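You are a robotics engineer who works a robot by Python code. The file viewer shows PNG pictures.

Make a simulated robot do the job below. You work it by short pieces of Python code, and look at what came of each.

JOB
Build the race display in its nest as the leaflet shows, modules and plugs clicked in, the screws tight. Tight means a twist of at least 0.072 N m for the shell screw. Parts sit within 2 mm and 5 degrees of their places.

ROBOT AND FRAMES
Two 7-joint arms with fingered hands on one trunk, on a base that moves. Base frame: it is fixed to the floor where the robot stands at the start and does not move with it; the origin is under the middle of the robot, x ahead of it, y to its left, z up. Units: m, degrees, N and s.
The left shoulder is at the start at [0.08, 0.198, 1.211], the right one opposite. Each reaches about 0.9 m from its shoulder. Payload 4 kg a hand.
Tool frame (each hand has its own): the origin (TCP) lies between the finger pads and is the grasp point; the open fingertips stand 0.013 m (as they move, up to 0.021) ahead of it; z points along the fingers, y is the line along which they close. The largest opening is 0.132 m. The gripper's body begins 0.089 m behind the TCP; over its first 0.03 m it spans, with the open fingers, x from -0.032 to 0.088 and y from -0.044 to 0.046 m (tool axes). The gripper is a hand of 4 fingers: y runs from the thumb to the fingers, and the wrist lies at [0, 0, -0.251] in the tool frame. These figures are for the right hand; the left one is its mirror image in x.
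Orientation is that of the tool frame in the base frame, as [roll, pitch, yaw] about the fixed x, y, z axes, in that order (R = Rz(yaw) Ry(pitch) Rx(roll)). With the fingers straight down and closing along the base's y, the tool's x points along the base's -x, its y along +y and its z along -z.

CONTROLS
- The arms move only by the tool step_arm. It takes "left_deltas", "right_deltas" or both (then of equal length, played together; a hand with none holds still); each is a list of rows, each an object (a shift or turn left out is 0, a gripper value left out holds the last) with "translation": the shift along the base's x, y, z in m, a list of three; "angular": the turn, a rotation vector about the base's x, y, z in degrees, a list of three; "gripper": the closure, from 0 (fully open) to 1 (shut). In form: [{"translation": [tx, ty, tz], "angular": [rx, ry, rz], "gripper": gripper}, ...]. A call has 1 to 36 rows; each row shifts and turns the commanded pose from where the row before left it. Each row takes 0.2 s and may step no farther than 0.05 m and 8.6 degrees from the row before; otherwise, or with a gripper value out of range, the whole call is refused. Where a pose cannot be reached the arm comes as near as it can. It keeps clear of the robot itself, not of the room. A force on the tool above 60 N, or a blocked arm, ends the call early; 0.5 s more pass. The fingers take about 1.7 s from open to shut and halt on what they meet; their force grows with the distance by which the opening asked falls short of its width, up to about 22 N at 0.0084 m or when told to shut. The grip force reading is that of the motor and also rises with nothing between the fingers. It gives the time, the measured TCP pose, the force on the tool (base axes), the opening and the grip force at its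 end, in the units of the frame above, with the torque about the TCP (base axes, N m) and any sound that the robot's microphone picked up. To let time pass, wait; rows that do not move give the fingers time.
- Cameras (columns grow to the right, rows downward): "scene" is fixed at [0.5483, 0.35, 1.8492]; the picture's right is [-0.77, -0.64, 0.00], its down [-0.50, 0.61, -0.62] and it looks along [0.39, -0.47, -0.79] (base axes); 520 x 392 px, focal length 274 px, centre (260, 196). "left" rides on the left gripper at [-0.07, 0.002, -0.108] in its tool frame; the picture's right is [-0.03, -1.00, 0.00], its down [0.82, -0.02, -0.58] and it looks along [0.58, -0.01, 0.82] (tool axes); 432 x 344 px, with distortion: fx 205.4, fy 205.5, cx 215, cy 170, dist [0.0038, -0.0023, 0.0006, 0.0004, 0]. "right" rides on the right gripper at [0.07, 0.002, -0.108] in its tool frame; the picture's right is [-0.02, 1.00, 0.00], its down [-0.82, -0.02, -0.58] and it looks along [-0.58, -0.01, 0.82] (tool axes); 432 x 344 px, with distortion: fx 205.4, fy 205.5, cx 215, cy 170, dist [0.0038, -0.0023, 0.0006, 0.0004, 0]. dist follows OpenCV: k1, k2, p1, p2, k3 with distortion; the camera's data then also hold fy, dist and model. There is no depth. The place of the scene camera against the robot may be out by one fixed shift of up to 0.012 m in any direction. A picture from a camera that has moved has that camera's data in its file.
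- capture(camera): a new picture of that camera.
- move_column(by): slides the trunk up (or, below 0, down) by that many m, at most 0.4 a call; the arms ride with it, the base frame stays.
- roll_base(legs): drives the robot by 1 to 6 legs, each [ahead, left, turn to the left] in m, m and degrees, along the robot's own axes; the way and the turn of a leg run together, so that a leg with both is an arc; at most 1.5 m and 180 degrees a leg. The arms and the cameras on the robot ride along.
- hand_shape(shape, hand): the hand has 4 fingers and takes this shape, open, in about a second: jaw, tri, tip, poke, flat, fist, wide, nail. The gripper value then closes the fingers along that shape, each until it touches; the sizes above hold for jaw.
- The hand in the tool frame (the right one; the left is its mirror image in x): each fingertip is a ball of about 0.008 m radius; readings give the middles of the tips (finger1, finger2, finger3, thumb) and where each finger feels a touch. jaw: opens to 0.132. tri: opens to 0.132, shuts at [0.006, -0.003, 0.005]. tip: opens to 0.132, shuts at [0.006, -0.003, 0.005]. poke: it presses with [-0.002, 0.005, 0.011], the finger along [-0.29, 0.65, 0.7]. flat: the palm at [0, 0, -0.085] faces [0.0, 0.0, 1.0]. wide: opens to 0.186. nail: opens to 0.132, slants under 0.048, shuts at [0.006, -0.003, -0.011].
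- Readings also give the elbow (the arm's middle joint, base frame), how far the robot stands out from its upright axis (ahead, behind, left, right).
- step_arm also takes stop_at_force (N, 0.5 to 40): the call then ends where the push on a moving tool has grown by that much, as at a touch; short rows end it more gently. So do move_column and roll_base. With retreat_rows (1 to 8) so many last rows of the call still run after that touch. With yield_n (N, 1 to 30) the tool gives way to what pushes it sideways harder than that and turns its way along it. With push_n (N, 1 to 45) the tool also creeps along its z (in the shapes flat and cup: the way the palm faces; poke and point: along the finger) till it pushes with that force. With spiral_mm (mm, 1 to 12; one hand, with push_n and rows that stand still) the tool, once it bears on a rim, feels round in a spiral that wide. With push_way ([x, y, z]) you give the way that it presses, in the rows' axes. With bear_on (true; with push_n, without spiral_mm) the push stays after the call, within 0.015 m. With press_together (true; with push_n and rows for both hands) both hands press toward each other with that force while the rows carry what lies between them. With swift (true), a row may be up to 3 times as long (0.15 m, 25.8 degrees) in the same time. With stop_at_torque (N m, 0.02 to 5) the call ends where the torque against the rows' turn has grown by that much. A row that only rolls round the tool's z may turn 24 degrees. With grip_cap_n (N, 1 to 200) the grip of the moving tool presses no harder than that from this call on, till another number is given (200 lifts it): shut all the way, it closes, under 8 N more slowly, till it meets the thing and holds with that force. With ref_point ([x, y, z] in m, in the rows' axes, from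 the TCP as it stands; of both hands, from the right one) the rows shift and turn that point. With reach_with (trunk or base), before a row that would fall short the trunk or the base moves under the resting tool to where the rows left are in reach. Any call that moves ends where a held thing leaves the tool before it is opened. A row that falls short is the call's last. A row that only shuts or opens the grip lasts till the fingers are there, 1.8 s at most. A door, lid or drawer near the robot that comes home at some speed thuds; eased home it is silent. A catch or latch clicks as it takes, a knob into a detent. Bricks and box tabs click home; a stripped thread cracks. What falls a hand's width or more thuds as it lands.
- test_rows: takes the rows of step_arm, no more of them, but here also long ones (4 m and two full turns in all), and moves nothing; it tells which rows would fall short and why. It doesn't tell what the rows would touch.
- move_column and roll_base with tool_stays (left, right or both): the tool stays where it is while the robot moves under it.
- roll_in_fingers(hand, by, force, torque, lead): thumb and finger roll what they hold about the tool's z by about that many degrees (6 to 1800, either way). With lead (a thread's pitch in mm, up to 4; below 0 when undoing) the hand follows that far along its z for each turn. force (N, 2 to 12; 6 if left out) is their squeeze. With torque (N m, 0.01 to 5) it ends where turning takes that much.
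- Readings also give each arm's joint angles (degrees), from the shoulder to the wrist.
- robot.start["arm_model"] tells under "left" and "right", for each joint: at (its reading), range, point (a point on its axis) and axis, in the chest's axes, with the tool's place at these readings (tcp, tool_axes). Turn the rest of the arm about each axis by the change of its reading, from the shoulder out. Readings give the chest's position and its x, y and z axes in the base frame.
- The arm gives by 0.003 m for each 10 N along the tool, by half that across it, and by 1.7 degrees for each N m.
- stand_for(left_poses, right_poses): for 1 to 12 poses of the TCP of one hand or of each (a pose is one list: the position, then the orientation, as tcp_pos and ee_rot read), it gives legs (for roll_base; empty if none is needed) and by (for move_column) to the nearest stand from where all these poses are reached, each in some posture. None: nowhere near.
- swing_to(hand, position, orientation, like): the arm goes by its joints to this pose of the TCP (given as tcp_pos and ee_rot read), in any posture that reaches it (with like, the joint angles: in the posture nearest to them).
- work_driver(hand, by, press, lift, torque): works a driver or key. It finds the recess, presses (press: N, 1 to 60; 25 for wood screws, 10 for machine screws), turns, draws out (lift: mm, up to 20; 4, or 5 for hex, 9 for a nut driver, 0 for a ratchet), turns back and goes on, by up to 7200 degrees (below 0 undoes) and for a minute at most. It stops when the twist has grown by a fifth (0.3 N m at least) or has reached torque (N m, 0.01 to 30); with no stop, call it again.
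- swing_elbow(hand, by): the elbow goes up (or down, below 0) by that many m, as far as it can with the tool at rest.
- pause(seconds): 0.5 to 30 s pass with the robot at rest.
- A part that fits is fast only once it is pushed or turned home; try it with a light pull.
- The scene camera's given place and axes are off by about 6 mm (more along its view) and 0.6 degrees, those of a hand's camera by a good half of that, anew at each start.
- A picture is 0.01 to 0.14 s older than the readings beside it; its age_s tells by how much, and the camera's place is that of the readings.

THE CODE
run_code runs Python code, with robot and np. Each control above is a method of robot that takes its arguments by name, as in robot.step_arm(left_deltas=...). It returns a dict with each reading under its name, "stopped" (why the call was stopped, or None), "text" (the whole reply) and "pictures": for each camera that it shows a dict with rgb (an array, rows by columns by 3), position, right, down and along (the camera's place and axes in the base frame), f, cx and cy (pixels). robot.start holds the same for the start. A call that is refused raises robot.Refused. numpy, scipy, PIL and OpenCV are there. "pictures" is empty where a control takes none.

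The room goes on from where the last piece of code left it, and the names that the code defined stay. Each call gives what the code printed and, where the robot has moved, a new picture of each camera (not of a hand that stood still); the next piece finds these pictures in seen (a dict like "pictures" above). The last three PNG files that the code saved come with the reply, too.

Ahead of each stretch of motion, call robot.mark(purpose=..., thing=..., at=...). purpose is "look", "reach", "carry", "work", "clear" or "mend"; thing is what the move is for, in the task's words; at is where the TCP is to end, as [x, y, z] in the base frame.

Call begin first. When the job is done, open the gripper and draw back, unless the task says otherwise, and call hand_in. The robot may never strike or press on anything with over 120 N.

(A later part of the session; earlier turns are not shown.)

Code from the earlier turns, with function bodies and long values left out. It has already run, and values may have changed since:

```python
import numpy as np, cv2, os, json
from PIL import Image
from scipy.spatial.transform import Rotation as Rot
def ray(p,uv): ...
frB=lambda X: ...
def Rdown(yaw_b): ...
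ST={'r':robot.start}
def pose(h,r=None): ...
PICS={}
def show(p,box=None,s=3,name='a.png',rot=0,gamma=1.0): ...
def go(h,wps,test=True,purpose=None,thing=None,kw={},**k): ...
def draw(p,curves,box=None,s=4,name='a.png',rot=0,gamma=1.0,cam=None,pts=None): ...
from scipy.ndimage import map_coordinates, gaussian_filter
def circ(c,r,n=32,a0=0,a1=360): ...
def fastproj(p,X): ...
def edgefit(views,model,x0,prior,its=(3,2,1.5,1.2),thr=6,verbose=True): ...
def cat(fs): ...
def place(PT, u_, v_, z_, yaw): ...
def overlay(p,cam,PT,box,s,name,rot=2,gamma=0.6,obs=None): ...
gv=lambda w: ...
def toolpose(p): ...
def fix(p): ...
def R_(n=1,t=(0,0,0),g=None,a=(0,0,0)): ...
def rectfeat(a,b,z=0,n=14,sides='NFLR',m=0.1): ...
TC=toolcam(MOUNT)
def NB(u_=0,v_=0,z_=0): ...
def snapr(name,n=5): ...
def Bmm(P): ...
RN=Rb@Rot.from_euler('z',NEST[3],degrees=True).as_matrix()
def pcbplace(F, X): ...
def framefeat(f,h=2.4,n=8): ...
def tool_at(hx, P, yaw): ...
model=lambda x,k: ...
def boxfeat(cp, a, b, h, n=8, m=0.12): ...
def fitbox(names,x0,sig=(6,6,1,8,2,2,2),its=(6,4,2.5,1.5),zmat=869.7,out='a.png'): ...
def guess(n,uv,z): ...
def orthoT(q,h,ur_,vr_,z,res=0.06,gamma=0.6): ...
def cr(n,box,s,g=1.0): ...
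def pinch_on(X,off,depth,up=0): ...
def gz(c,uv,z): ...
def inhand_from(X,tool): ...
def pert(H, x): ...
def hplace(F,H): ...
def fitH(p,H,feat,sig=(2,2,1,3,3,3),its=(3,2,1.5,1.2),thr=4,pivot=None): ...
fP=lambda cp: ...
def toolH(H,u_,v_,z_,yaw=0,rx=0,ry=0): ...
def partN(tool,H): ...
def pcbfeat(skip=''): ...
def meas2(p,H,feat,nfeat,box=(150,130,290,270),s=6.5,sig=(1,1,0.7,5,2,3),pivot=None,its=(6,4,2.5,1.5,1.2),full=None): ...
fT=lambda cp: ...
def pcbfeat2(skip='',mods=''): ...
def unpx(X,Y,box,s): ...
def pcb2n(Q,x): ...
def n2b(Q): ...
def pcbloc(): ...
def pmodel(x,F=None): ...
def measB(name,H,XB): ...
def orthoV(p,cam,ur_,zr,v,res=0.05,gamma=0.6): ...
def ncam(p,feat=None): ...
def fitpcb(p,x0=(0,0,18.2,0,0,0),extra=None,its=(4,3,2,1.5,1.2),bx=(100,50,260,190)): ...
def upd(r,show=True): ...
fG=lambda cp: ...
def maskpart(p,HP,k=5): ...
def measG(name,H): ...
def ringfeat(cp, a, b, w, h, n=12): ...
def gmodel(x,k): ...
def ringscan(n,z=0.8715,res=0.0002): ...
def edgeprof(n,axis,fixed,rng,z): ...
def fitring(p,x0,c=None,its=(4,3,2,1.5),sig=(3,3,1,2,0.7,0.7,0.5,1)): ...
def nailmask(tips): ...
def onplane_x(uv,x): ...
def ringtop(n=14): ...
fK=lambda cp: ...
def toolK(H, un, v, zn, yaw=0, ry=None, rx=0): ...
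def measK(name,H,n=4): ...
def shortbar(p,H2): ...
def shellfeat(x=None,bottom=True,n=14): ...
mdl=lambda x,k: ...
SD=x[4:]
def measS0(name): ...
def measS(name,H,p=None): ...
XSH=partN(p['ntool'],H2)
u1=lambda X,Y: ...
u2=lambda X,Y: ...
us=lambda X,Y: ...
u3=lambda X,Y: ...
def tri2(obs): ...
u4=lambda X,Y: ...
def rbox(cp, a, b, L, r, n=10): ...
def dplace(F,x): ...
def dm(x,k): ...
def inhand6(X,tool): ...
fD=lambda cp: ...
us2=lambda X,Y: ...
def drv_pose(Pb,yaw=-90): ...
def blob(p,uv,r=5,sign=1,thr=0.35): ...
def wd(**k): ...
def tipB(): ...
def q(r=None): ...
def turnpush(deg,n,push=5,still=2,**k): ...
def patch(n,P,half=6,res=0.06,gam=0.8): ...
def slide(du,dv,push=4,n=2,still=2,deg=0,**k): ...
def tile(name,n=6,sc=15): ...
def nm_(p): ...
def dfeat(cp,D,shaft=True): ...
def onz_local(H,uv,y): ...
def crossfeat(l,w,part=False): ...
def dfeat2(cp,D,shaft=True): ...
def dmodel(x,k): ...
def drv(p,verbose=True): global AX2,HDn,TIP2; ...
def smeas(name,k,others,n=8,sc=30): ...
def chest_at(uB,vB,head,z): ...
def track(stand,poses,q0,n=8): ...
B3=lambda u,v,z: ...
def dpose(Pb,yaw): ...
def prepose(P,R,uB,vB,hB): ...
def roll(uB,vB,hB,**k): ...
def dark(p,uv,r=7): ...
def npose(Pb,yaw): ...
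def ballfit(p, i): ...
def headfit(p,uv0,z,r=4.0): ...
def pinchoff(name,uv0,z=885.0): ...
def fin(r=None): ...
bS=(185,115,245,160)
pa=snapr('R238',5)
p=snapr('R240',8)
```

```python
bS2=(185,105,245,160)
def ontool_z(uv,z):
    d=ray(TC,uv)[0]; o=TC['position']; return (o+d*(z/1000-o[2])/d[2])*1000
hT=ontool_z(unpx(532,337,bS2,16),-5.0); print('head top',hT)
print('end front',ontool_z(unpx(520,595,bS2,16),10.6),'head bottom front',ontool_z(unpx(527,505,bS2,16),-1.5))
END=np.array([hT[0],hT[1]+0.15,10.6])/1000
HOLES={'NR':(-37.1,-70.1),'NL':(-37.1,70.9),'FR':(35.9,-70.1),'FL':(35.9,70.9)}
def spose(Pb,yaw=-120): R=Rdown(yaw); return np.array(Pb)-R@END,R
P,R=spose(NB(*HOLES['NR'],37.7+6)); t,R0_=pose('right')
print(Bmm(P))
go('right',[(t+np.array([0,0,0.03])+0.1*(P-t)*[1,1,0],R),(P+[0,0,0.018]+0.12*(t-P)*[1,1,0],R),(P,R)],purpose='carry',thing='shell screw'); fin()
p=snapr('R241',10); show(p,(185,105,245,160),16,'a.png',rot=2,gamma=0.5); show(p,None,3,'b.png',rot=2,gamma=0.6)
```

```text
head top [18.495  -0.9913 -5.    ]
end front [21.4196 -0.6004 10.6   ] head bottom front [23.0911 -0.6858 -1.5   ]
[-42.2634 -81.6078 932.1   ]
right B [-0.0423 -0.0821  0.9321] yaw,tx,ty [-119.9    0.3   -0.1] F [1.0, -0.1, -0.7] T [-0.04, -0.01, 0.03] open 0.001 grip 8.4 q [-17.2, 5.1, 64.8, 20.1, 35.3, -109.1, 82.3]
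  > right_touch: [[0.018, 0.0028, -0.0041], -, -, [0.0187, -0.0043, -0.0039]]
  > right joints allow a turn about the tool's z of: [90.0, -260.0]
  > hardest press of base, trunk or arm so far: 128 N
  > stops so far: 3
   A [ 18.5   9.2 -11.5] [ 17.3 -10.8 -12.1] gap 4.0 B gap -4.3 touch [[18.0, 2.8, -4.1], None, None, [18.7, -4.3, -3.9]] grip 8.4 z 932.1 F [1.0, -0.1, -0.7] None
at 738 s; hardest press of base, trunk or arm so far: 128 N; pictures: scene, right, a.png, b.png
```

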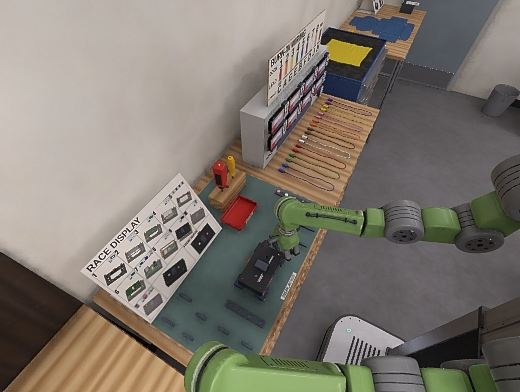

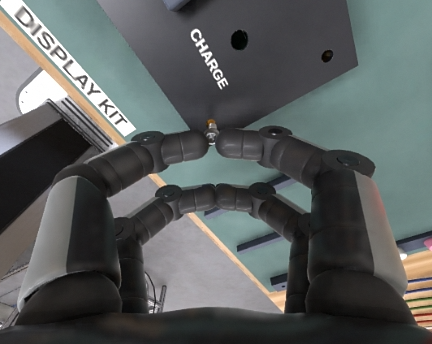

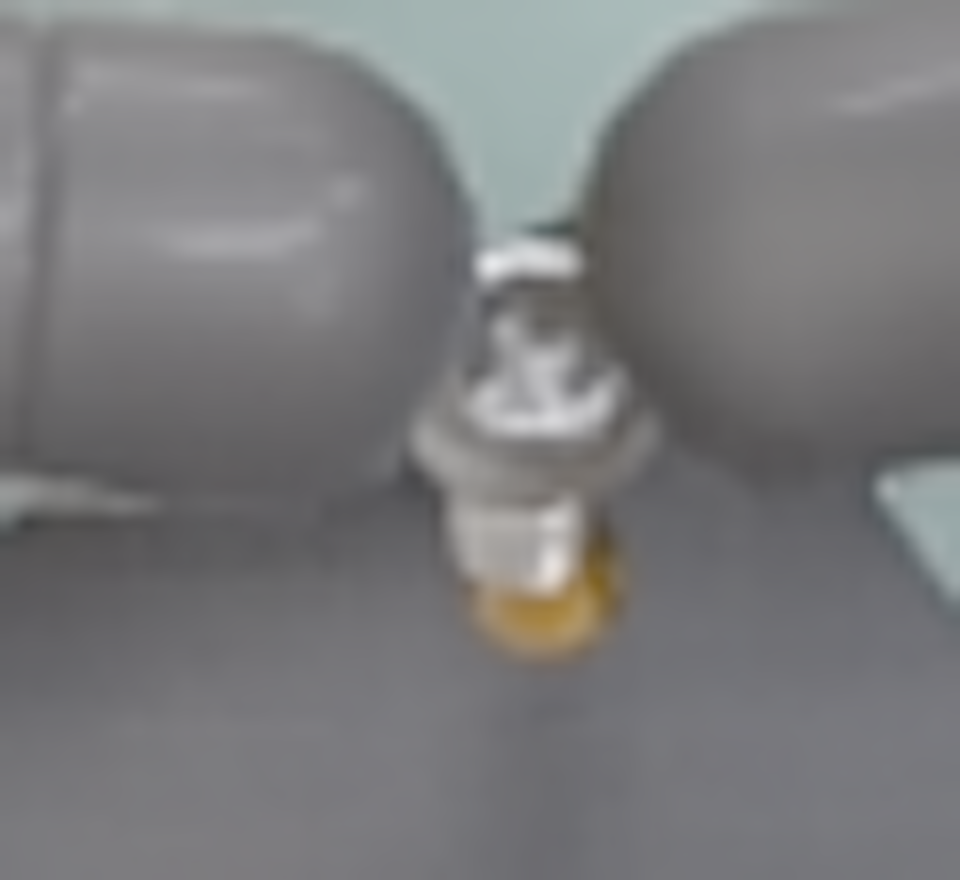

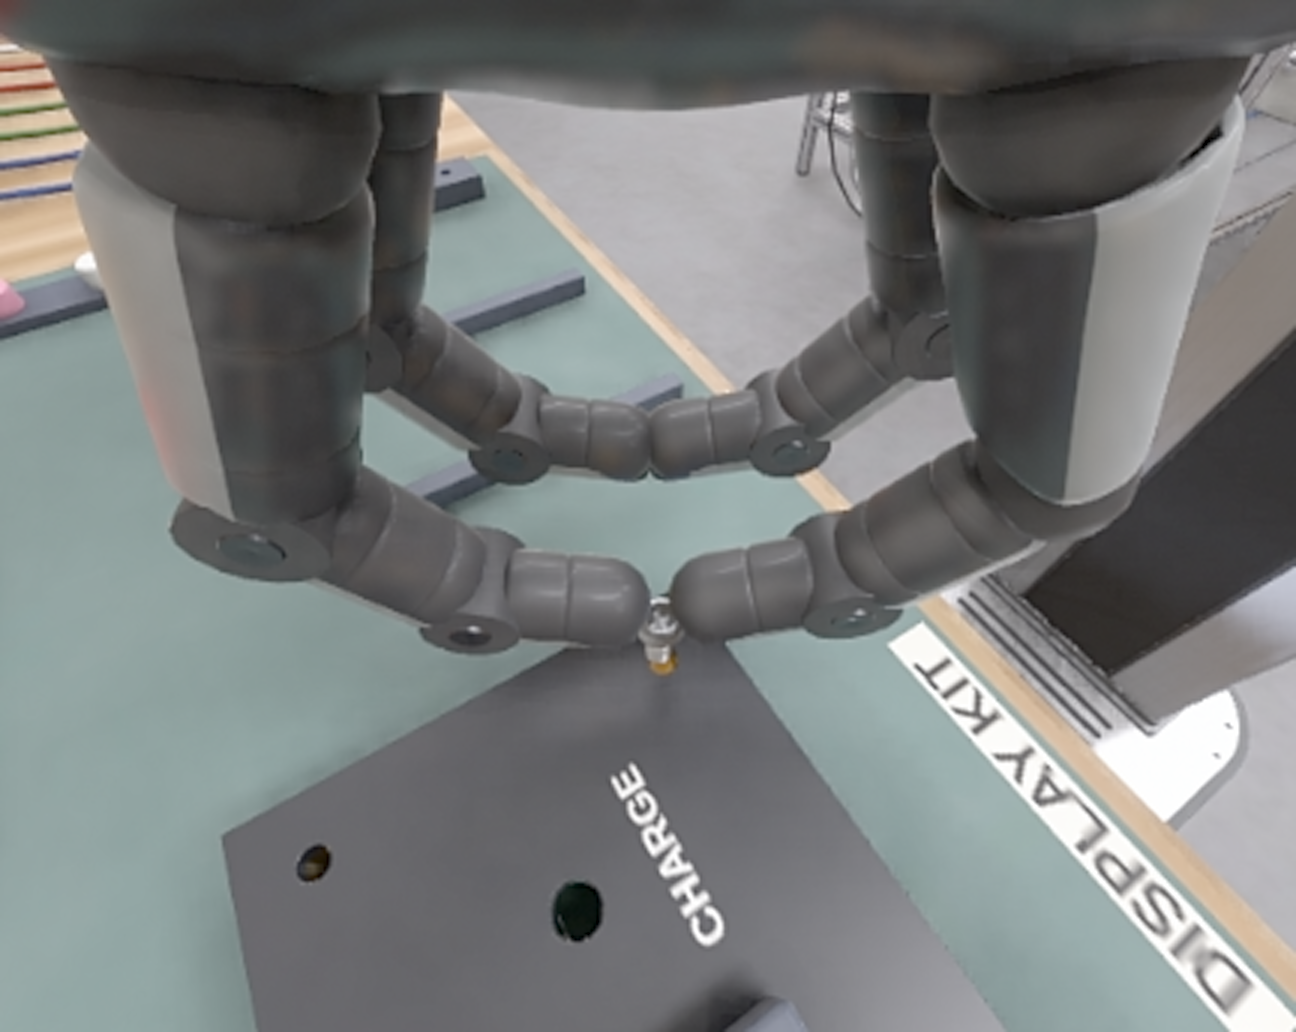

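```python
print(SD)
NMASK=np.zeros((344,432),np.uint8)
for poly in ([(212,118),(206,126),(160,126),(130,124),(100,148),(45,168),(0,300),(0,344),(432,344),(432,300),(385,168),(372,146),(295,122),(255,124),(218,126)],):
    cv2.fillPoly(NMASK,[np.array(poly,np.int32)],1)
NMASK[112:123,200:224]=0; NMASK=NMASK>0
RH=2.85
def shfeat():
    a,b=SD[0],SD[1]
    F=[rectfeat(a,b,0,30,'FLRN',m=0.03)]
    F+=[circ([s*36.5,t*70.5,0],RH,24) for s in(1,-1) for t in(1,-1)]
    F+=[circ([0,t*40,0],4.2,20) for t in(1,-1)]
    return cat(F)
def shellfit(p,boxz=None,sc=16,mask=None,skip=()):
    c=fix(p); q_=dict(p); q_['mask']=NMASK if mask is None else mask; F=shfeat()
    if skip:
        keep=np.ones(len(F[0]),bool)
        for k in skip: keep&=np.linalg.norm(F[0][:,:2]-(np.array(HOLES[k] if isinstance(k,str) else k)-[-0.6,0.4]),axis=1)>6
        F=(F[0][keep],F[1][keep])
    O=NB(-0.6,0.4,37.7); t,R=toolpose(p)
    def X(x,P):  # x: shift mm, turn deg about the tool point
        Q=Rot.from_rotvec(np.radians(x[3:6])).as_matrix(); return (P-t)@Q.T+t+x[:3]/1000,Q
    def model(x,k):
        P,Q=X(x,F[0]@RN.T/1000+O); return P,F[1]@RN.T@Q.T
    x,sd,o=edgefit([(q_,lambda x:c)],model,np.zeros(6),lambda x:x/np.array([2,2,1.0,0.35,0.35,0.6]),its=(4,2.5,1.5,1.2),thr=3,verbose=False)
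    Oc,Q=X(x,O[None]); p['shell']=(Oc[0],Q@RN)
    print('   shell fit',x.round(2),'sd',sd.round(2),'n',o[0][2].sum())
    return c,model(x,0),o[0]
def inshell(p,Pt):  # tool point -> shell frame (mm, origin at the top's middle)
    t,R=toolpose(p); return (t+R@Pt-p['shell'][0])@p['shell'][1]*1000
p=PICS['R241']; c,M,o=shellfit(p)
print(inshell(p,END)-[-36.5,-70.5,0])
overlay(p,c,M,(130,0,370,140),5,'a.png',obs=o); 
a=overlay(p,c,M,bS2,16,None,gamma=0.5,obs=o); Image.fromarray(a).save('b.png')
```

```text
[49.9577 83.6782 26.5948 21.6531 13.8594 11.8423]
   shell fit [-0.06 -0.47 -0.63 -0.19 -0.07 -0.02] sd [0.14 0.17 0.32 0.28 0.24 0.12] n 95
[ 1.1453 -0.0215  6.6607]
at 738 s; hardest press of base, trunk or arm so far: 128 N; pictures: a.png, b.png
```

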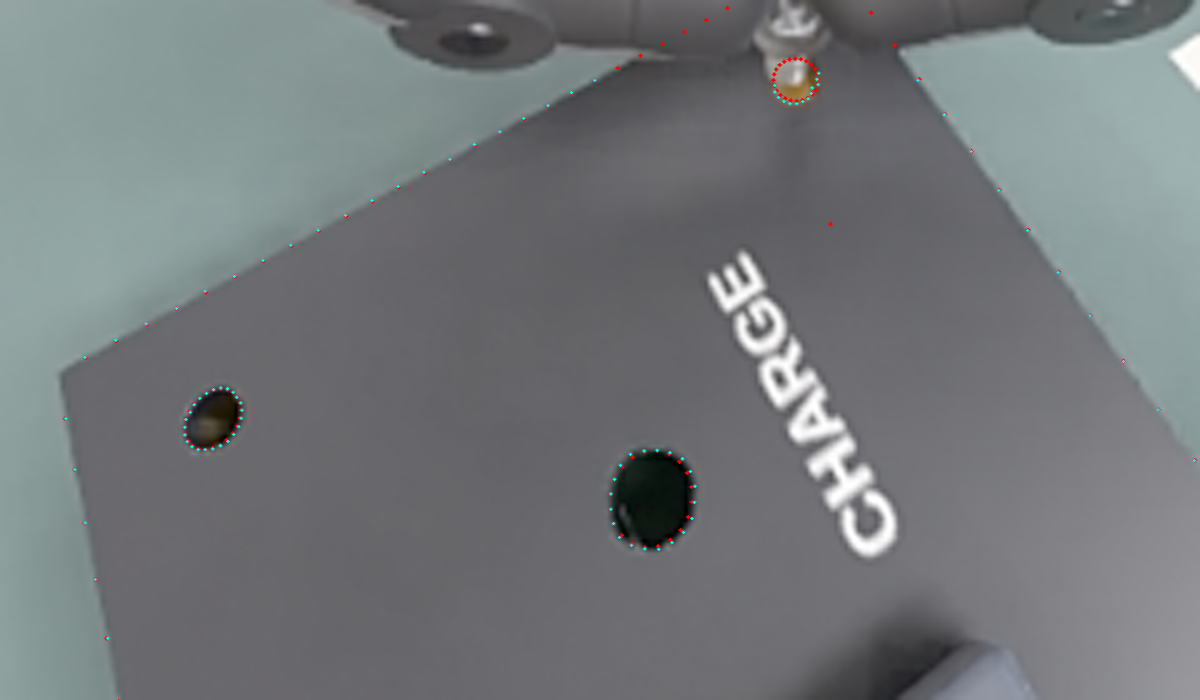

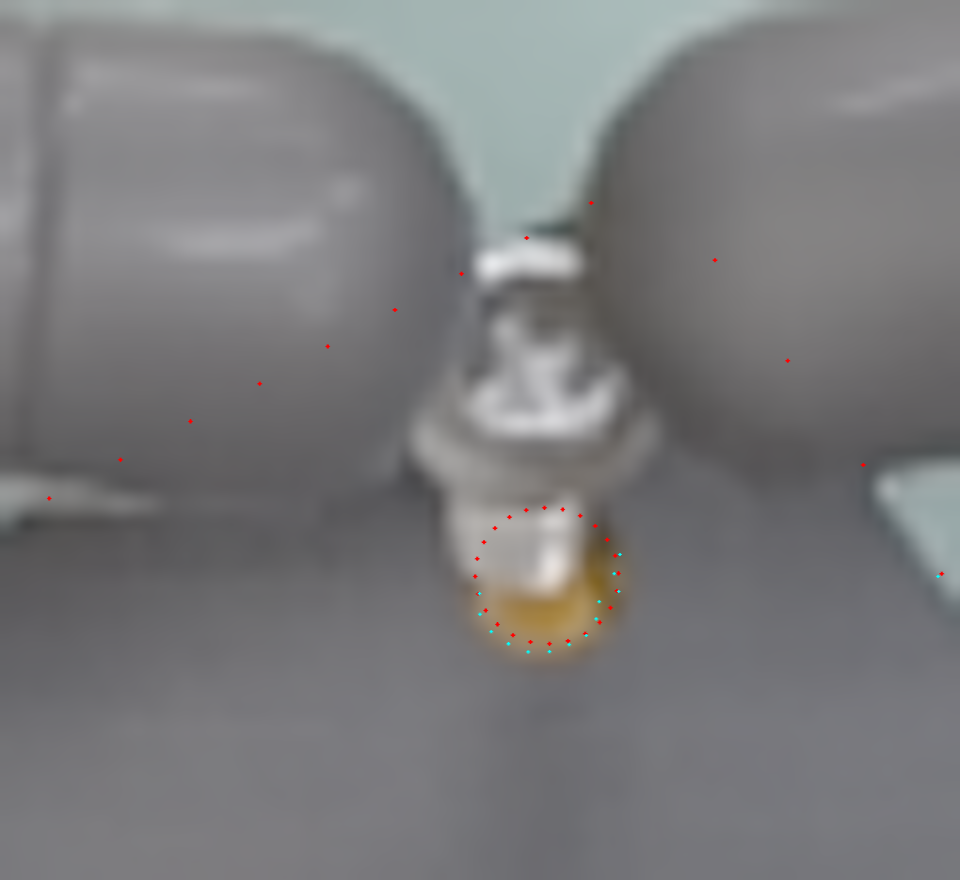

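```python
END=np.array([18.7,-0.65,10.6])/1000; RH=2.95
HS_={'NR':(-36.5,-70.5),'NL':(-36.5,70.5),'FR':(36.5,-70.5),'FL':(36.5,70.5)}
def hmeasure(name,key,n=8,skip=()):
    p=snapr(name,n) if n else PICS[name]; c,M,o=shellfit(p,skip=(key,)+tuple(skip)); e=inshell(p,END)-[*HS_[key],0]; print('   end rel. hole',e.round(2))
    t,R=toolpose(p); ring=circ([*HS_[key],0],RH,24)[0]@p['shell'][1].T/1000+p['shell'][0]
    sh=(circ(END*1000,2.4,16)[0]/1000)@R.T+t
    return e,overlay(p,c,(np.r_[ring,sh],None),bS2,12,None,gamma=0.5)
e,a=hmeasure('R241','NR',0)
def corr(e,dz):
    return upd(robot.step_arm(right_deltas=R_(1,[-e[0]*0.6e-3,-e[1]*0.6e-3,dz*0.4e-3])+R_(1,[-e[0]*0.4e-3,-e[1]*0.4e-3,dz*0.4e-3])+R_(1,[0,0,dz*0.2e-3])))
corr(e,-(e[2]-2.2)); fin()
e,b=hmeasure('R242','NR'); Image.fromarray(np.hstack([a,b])).save('a.png')
```

```text
shell fit [-0.06 -0.47 -0.57 -0.22 -0.03 -0.02] sd [0.17 0.2  0.34 0.28 0.25 0.14] n 82
   end rel. hole [1.42 0.07 6.61]
   A [ 18.5   9.2 -11.5] [ 17.3 -10.8 -12.1] gap 4.0 B gap -4.3 touch [[18.1, 2.9, -4.1], None, None, [19.3, -4.6, -4.2]] grip 9.3 z 926.9 F [0.1, -0.6, 0.1] None
   shell fit [ 0.83  1.22 -0.8  -0.19 -0.   -0.08] sd [0.16 0.2  0.33 0.27 0.24 0.14] n 82
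   end rel. hole [0.78 0.12 2.37]
at 739 s; hardest press of base, trunk or arm so far: 128 N; pictures: scene, right, a.png
```

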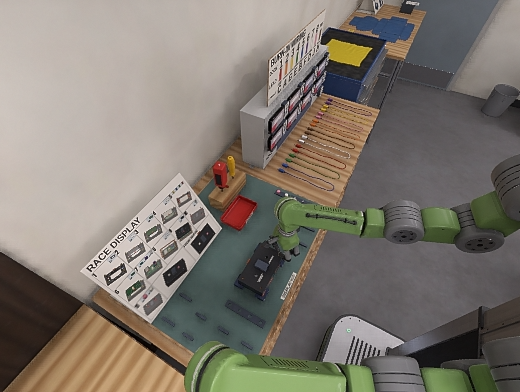

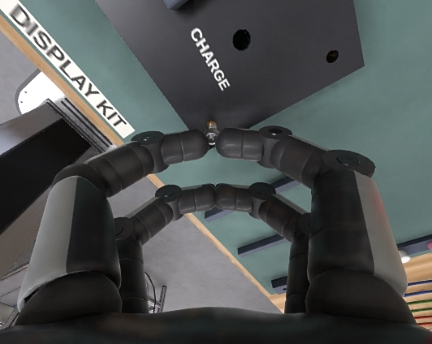

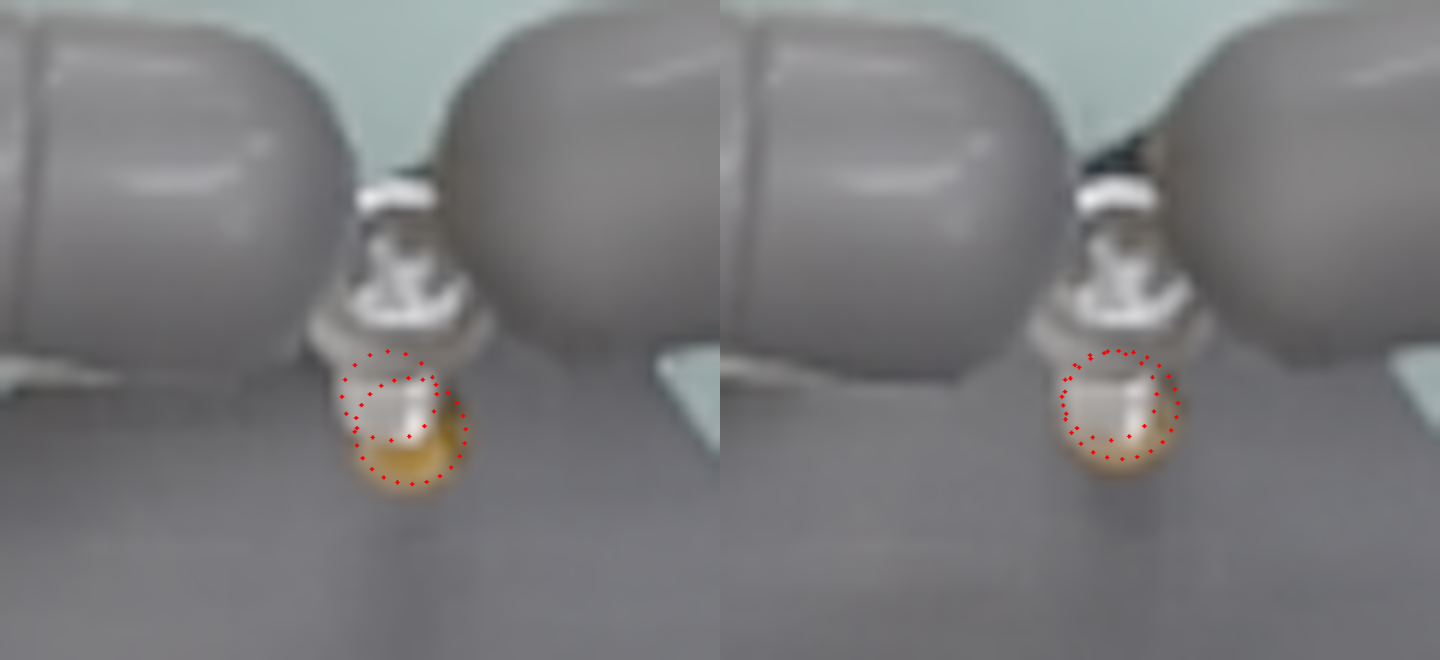

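```python
z0=pose('right')[0][2]
r=upd(robot.step_arm(right_deltas=R_(1,[-0.0007,0.0001,-0.0005])+R_(14,[0,0,-0.001]),stop_at_force=2.0)); fin(); print('went',(z0-pose('right')[0][2])*1000)
e,b=hmeasure('R243','NR'); Image.fromarray(b).save('a.png')
```

```text
STOPPED: stopped in row 9 (right hand): the force on the tool changed by as much as was asked; the commanded pose now lies on the row's line, as far along as the tool got
   A [ 18.5   9.2 -11.5] [ 17.3 -10.8 -12.1] gap 4.0 B gap -4.3 touch [[18.3, 3.6, -4.2], None, None, [19.1, -5.1, -4.2]] grip 9.3 z 921.6 F [0.7, -0.3, -0.1] None
went 5.299999999999971
   shell fit [-0.39 -0.06 -0.43 -0.33 -0.09 -0.18] sd [0.15 0.19 0.34 0.28 0.24 0.14] n 78
   end rel. hole [-0.78  0.13 -3.44]
at 741 s; hardest press of base, trunk or arm so far: 128 N; pictures: scene, right, a.png
```

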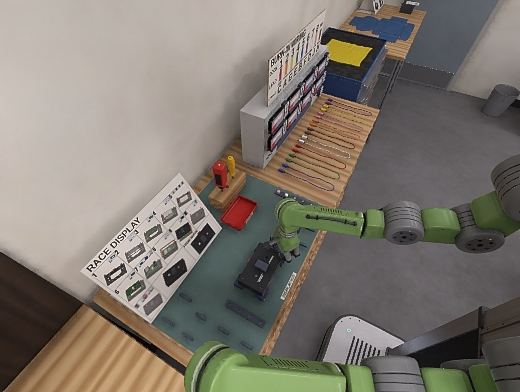

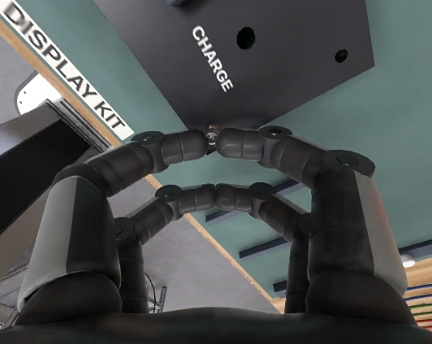

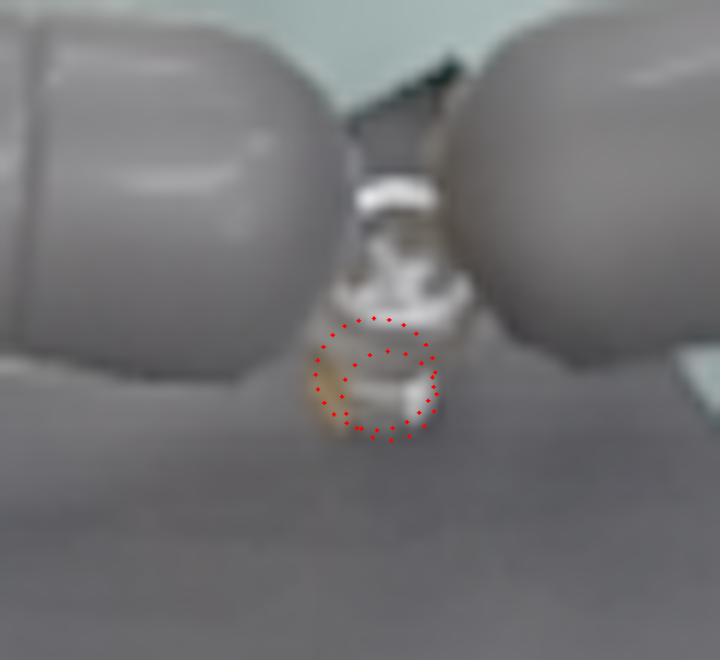

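```python
r=upd(robot.step_arm(right_deltas=R_(2,[0.0004,-0.00005,0])+R_(4),push_n=2.5)); fin()
e,b=hmeasure('R244','NR'); Image.fromarray(b).save('a.png')
```

```text
A [ 17.9   8.8 -10. ] [ 17.3 -10.8 -12.1] gap 3.6 B gap -4.3 touch [[18.7, 4.4, -3.3], None, None, [19.5, -5.1, -4.0]] grip 9.2 z 917.6 F [-0.6, -0.9, 2.8] [0.18, -0.86, 0.91]
   shell fit [-0.19  0.54 -1.   -0.27 -0.    0.  ] sd [0.15 0.19 0.33 0.28 0.22 0.14] n 77
   end rel. hole [ 0.73 -0.38 -7.18]
at 742 s; hardest press of base, trunk or arm so far: 128 N; pictures: scene, right, a.png
```

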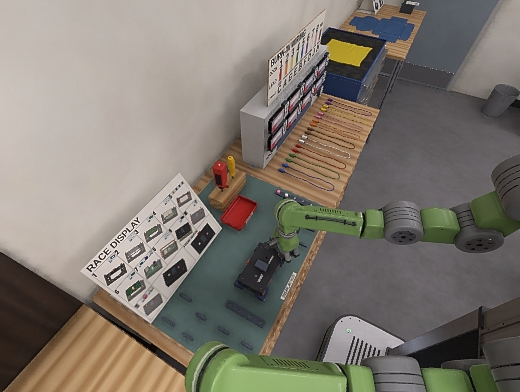

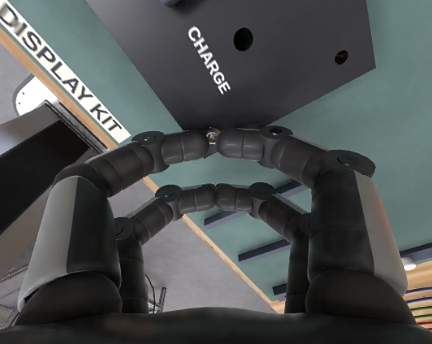

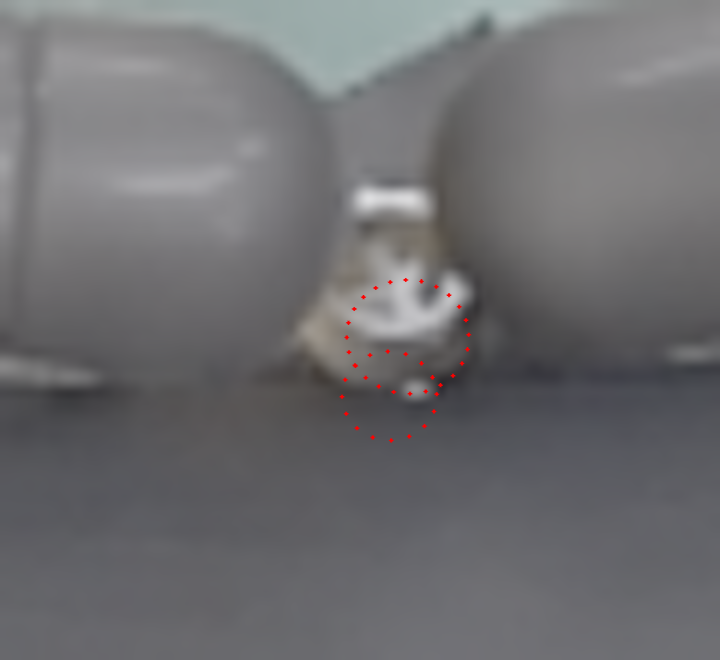

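```python
robot.mark(purpose='clear',thing='shell screw',at=[float(x) for x in pose('right')[0]+np.array([0,0,0.025])])
r=upd(robot.step_arm(right_deltas=R_(1,[0,0,0.0005],g=gv(0.02))+R_(1,g=gv(0.02)))); fin()
p=snapr('R245',6); show(p,(170,105,260,165),12,'a.png',rot=2,gamma=0.5)
```

```text
A [ 18.1  17.4 -11. ] [ 17.3 -17.7 -11. ] gap 19.1 B gap 18.6 touch None grip 0.0 z 916.9 F [0.6, 0.3, 0.5] None
at 744 s; hardest press of base, trunk or arm so far: 128 N; pictures: scene, right, a.png
```

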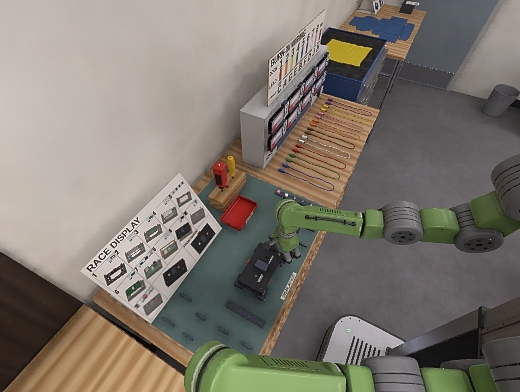

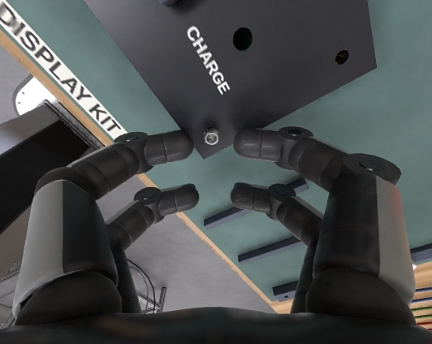

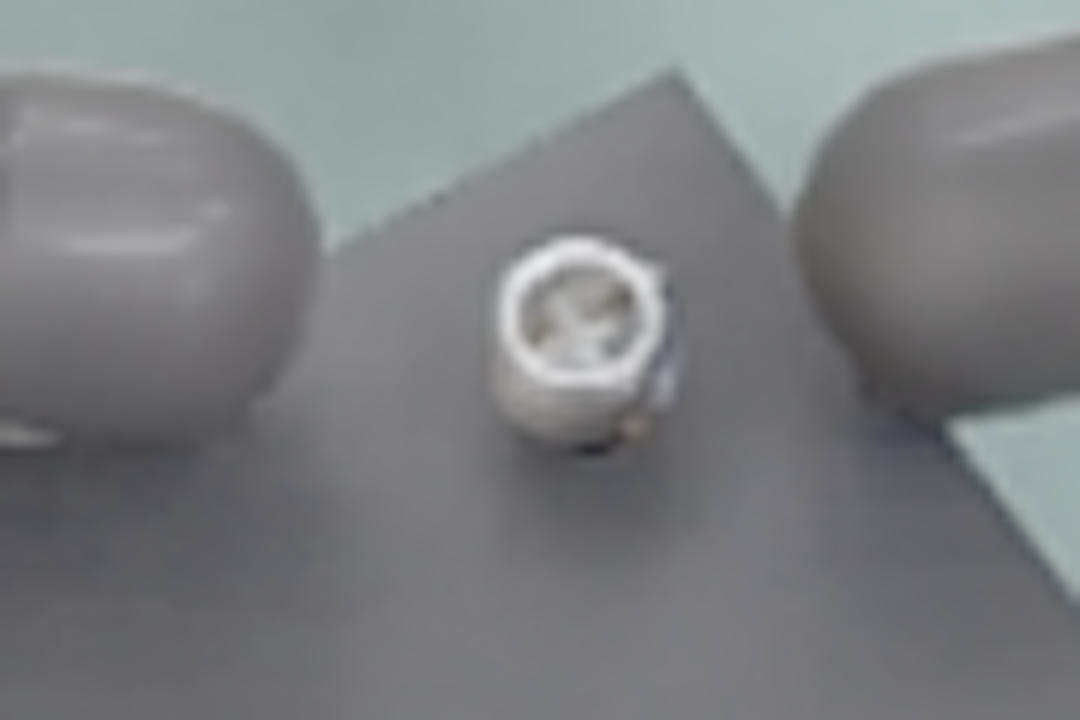

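```python
PINCH=np.array([0.0181,-0.0003,-0.0025])
def ringc(p,uv0,r=7):
    # centre of the bright ring on a screw's top
    a=p['rgbf'].astype(float).mean(2); best=None
    c=fix(p); D=np.linalg.norm(c['position']-frB(guess_(p,uv0,0.885)/1000))
    return uv0
def guess_(p,uv,z):
    c=fix(p); r_=ray(c,uv)[0]; return Bmm(c['position']+r_*(z-c['position'][2])/r_[2])
def findhead(p,P0,rr=3.2,rng=4.0):
    c=fix(p); a=p['rgbf'].astype(float).mean(2); th=np.linspace(0,2*np.pi,24,endpoint=False); best=(-1e9,None)
    def score(du,dv):
        f=lambda r_:map_coordinates(a,fastproj(c,frB(np.c_[P0[0]+du+r_*np.cos(th),P0[1]+dv+r_*np.sin(th),np.full(24,P0[2]-0.3)]/1000))[:,::-1].T,order=1)
        return f(rr).mean()-0.6*f(rr+1.6).mean()-0.4*f(rr-1.3).mean()
    for st_,rg2,c0 in ((0.5,rng,(0,0)),(0.1,0.5,None)):
        c0=c0 or best[1]
        for du in np.arange(-rg2,rg2+.01,st_):
            for dv in np.arange(-rg2,rg2+.01,st_):
                s_=score(c0[0]+du,c0[1]+dv)
                if s_>best[0]: best=(s_,(c0[0]+du,c0[1]+dv))
    return np.array([P0[0]+best[1][0],P0[1]+best[1][1],P0[2]]),best[0]
def pmeas(name,P0,n=8):
    p=snapr(name,n) if n else PICS[name]; S_,sc_=findhead(p,np.array(P0,float)); t,R=toolpose(p); M=Bmm(t+R@PINCH)
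    print('   screw',S_.round(1),'score %.0f'%sc_,'pinch',M.round(1),'d',(S_-M).round(1))
    return S_-M,overlay(p,fix(p),place(circ([0,0,-0.3],3.2,16),*S_,0),(170,100,260,165),8,None,gamma=0.7)
for n in ('R233','R234'): pmeas(n,(-87.5,-360,885.3),0)
def toscrew(u_,v_=-360.0):
    P,R=npose(B3(u_-0.8,v_-0.6,893),-120); t,R0_=pose('right')
    go('right',[(t+[0,0,0.022],R),(t+np.array([0,0,0.024])+0.2*(P-t)*[1,1,0],R),(P+[0,0,0.02]+0.1*(t-P)*[1,1,0],R),(P,R)],purpose='reach',thing='shell screw')
toscrew(-47.3)
d,a=pmeas('R246',(-47.3,-359.8,885.3)); Image.fromarray(a).save('a.png')
```

```text
screw [ -87.  -360.   885.3] score 135 pinch [ -85.  -358.8  897.4] d [ -2.   -1.2 -12.1]
   screw [ -87.9 -360.6  885.3] score 136 pinch [ -88.4 -360.7  884.1] d [0.5 0.1 1.2]
right B [-0.0564 -0.3772  0.8905] yaw,tx,ty [-119.9   -0.2   -0.1] F [-0.3, -0.5, 1.1] T [0.02, 0.03, 0.0] open 0.0197 grip 0.1 q [18.1, 2.8, 59.5, 24.2, 32.5, -104.0, 44.6]
  > right joints allow a turn about the tool's z of: [130.0, -220.0]
  > hardest press of base, trunk or arm so far: 128 N
  > stops so far: 3
   screw [ -47.4 -360.6  885.3] score 122 pinch [ -47.3 -362.   893.3] d [-0.1  1.4 -8. ]
at 747 s; hardest press of base, trunk or arm so far: 128 N; pictures: scene, right, a.png
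```

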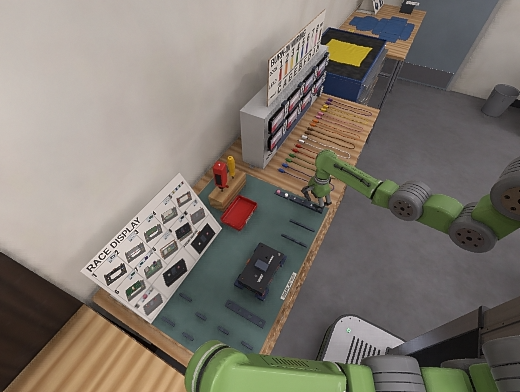

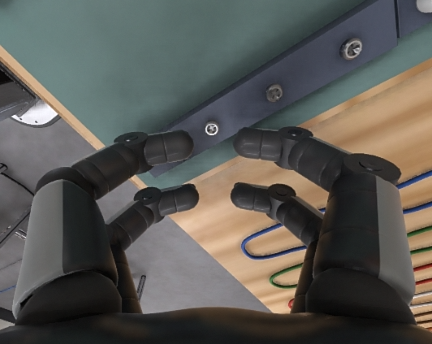

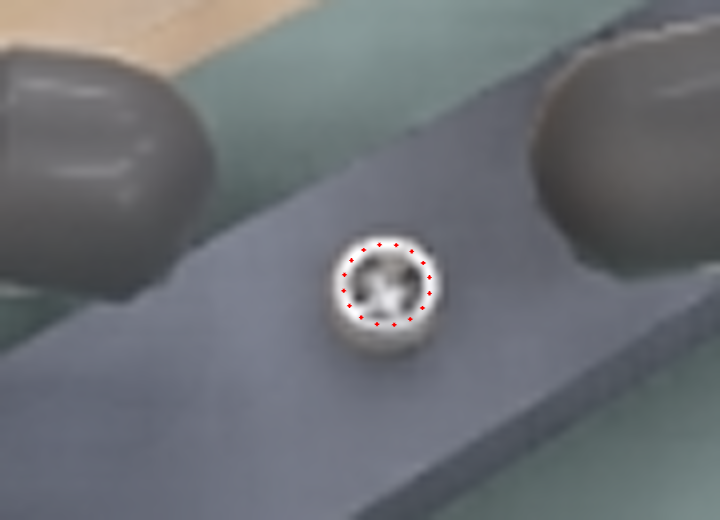

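```python
def headtool(p,z):
    # the head's top ring in the tool frame, from its far and near arcs
    a=p['rgbf'].astype(float).mean(2); th=np.radians(np.r_[np.linspace(-30,30,7),np.linspace(155,205,7)]); best=(-1e9,None)
    for x_ in np.arange(15.5,21.5,0.1):
        for y_ in np.arange(-3,2,0.1):
            f=lambda r_:map_coordinates(a,fastproj(TC,np.c_[x_+r_*np.cos(th),y_+r_*np.sin(th),np.full(14,z+0.3)]/1000)[:,::-1].T,order=1)
            s_=f(3.2).mean()-0.5*f(4.6).mean()-0.5*f(2.0).mean()
            if s_>best[0]: best=(s_,(x_,y_))
    return np.array([*best[1],z]).round(2)
def grab(d,tag):
    dz=d[2]-3.8+2.0
    r=upd(robot.step_arm(right_deltas=R_(1,[d[0]*0.65e-3,d[1]*0.65e-3,dz*0.35e-3])+R_(1,[d[0]*0.35e-3,d[1]*0.35e-3,dz*0.4e-3])+R_(1,[0,0,dz*0.25e-3])))
    r=upd(robot.step_arm(right_deltas=R_(4),push_n=3)); fin()
    r=upd(robot.step_arm(right_deltas=R_(1,g=1.0)+R_(4,g=1.0),push_n=3,grip_cap_n=9)); fin()
    pa=snapr(tag+'a',5); zc=885.3; zt=toolpose(pa)[0][2]*1000-zc; print('   head',headtool(pa,zt))
    return pa,zt
pa,zt=grab(d,'R247')
print(headtool(PICS['R240'],-5.0))
Image.fromarray(draw(pa,[],bS,16,None,2,0.6)).save('a.png')
```

```text
A [ 18.1  17.4 -11. ] [ 17.3 -17.7 -11. ] gap 19.1 B gap 18.6 touch [[17.8, 16.5, -3.1], None, None, [19.0, -16.8, -3.3]] grip 0.1 z 877.8 F [-0.4, -0.9, 3.4] [0.07, -0.24, 1.1]
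   A [ 18.2   8.9 -11. ] [ 17.9 -11.2 -12.9] gap 4.1 B gap -4.0 touch [[17.8, 3.5, -5.7], None, None, [18.0, -5.6, -7.1]] grip 5.4 z 877.5 F [-0.6, -0.5, 2.4] [0.18, 0.1, 3.19]
   head [18.   -0.5  -7.15]
[18.4 -1.  -5. ]
at 751 s; hardest press of base, trunk or arm so far: 128 N; pictures: scene, right, a.png
```

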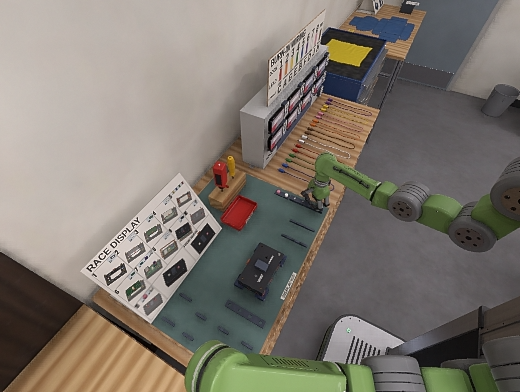

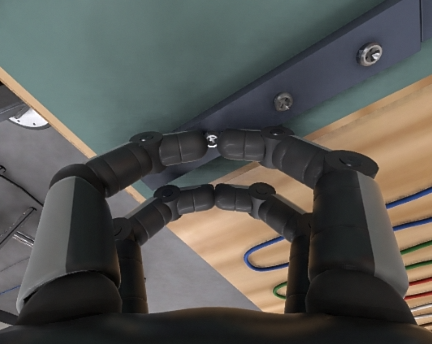

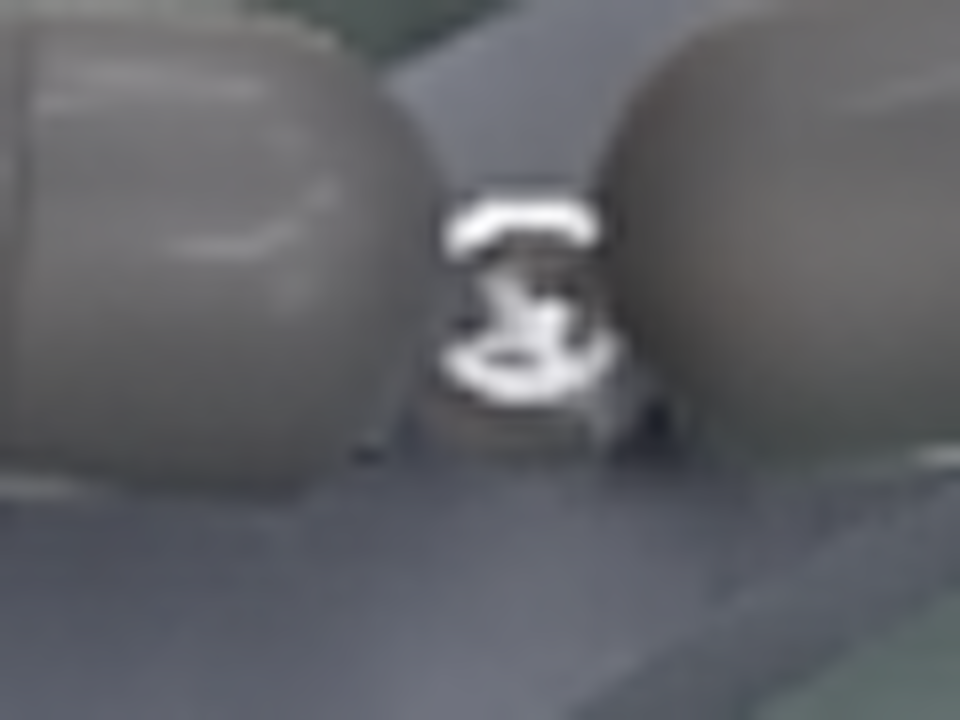

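```python
def liftscrew(tag,pa,zt,key):
    global END
    robot.mark(purpose='carry',thing='shell screw',at=[float(x) for x in spose(NB(*HOLES[key],31))[0]])
    r=upd(robot.step_arm(right_deltas=R_(3,[0,0,0.0015])+R_(2,[0,0,0.004])+R_(2,[0,0,0.007]))); fin()
    p=snapr(tag+'b',6); h0=headtool(pa,zt); h1=headtool(p,zt); dz=(h1[0]-h0[0])/0.50
    print('   head before',h0,'after',h1,'slid',round(dz,2)); h=headtool(p,zt+dz)
    END=np.array([h[0]+0.3,h[1]+0.3,h[2]+15.6])/1000; print('   END',END*1000)
    return draw(p,[circ(END*1000,2.4,24)[0]/1000],bS2,14,None,2,0.6,cam=TC)
Image.fromarray(liftscrew('R247',pa,zt,'NL')).save('a.png')
```

```text
A [ 18.2   8.9 -11. ] [ 17.5 -10.9  -9.7] gap 3.8 B gap -5.4 touch [[18.0, 3.2, -3.1], None, None, [17.4, -5.1, -2.6]] grip 9.6 z 903.7 F [0.0, -0.4, 0.6] None
   head before [18.   -0.5  -7.15] after [19.4  -1.   -7.15] slid 2.8
   END [18.4  -0.7  11.25]
at 753 s; hardest press of base, trunk or arm so far: 128 N; pictures: scene, right, a.png
```

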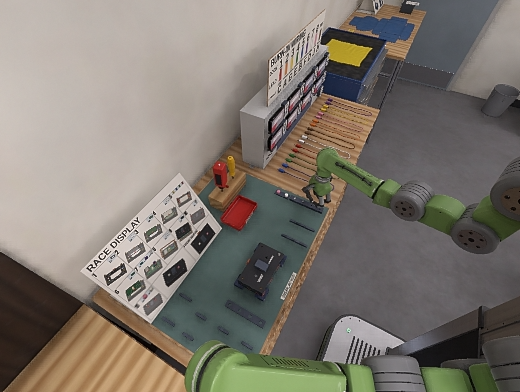

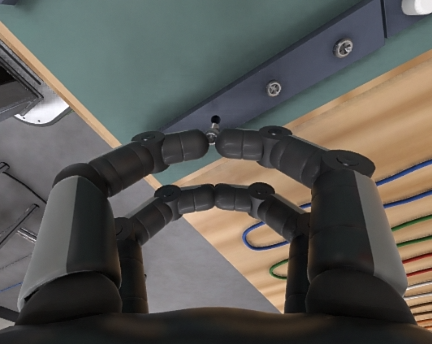

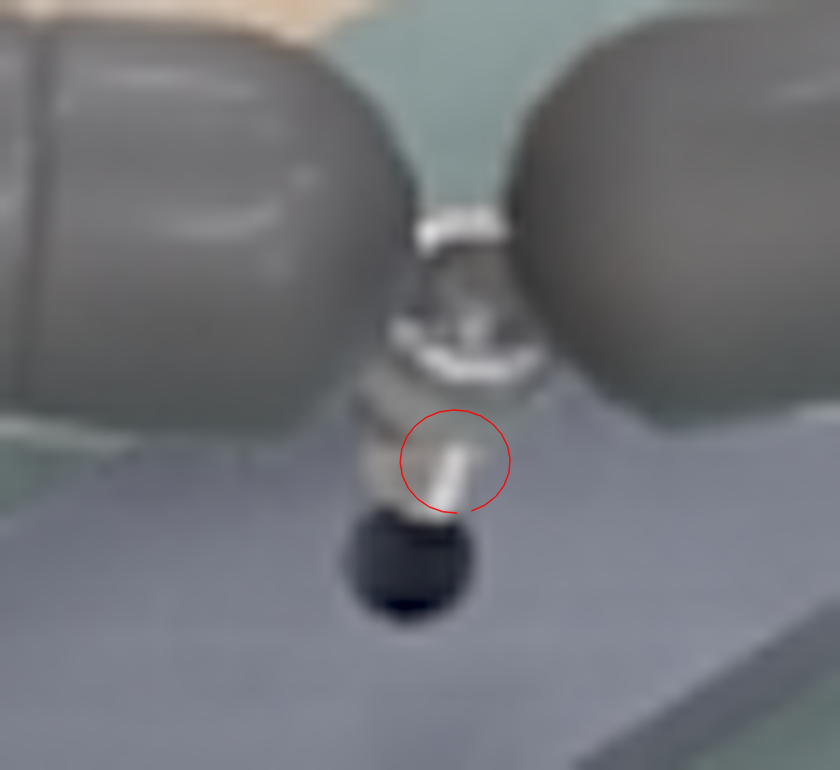

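```python
HT_=np.array([18.1,-1.0,-4.35])/1000
eT=ontool_z(unpx(413,466,bS2,14),11.1); print(eT)
END=np.array([18.4,eT[1],11.1])/1000
def spose2(Pb,yaw=-120):
    ax=END-HT_-np.array([0.0003,0.0003,0]); ax/=np.linalg.norm(ax); R0=Rdown(yaw)
    R=Rot.align_vectors([[0,0,-1.]],[R0@ax])[0].as_matrix()@R0
    print('   tilt',np.degrees(np.arccos(ax[2])).round(1)); return np.array(Pb)-R@END,R
def tohole(key,via=None):
    P,R=spose2(NB(*HOLES[key],37.7+5.5)); t,R0_=pose('right')
    w=[(t+np.array([0,0,0.045])+0.25*(P-t)*[1,1,0],R)]
    if via: w=[(t+np.array([0,0,0.05])+0.25*(P-t)*[1,1,0],R),(P+[0,0,0.024]+0.2*(t-P)*[1,1,0],R)]
    go('right',w+[(P+[0,0,0.016]+0.05*(t-P)*[1,1,0],R),(P,R)],purpose='carry',thing='shell screw'); fin()
tohole('NL',True)
p=snapr('R248',10); show(p,None,3,'b.png',rot=2,gamma=0.6)
e,b=hmeasure('R248','NL',0); Image.fromarray(b).save('a.png')
```

```text
[18.6687  1.1262 11.1   ]
   tilt 6.7
right B [-0.0437  0.059   0.9323] yaw,tx,ty [-119.7    3.3    6. ] F [-0.3, 0.9, -0.5] T [0.0, 0.02, 0.04] open 0.0 grip 8.7 q [-28.8, 35.2, 40.8, 4.5, 37.1, -101.0, 89.2]
  > right_touch: [[0.0184, 0.0049, -0.0031], -, -, [0.0186, -0.005, -0.0026]]
  > right joints allow a turn about the tool's z of: [80.0, -270.0]
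  > hardest press of base, trunk or arm so far: 128 N
  > stops so far: 3
   A [18.1  9.  -9.9] [ 18.3 -10.2 -10.5] gap 3.2 B gap -5.4 touch [[18.4, 4.9, -3.1], None, None, [18.6, -5.0, -2.6]] grip 8.7 z 932.3 F [-0.3, 0.9, -0.5] None
   shell fit [-0.62  0.89 -0.02 -0.25 -0.21 -0.15] sd [0.23 0.17 0.64 0.29 0.27 0.1 ] n 77
   end rel. hole [ 0.65 -1.78  5.48]
at 757 s; hardest press of base, trunk or arm so far: 128 N; pictures: scene, right, b.png, a.png
```

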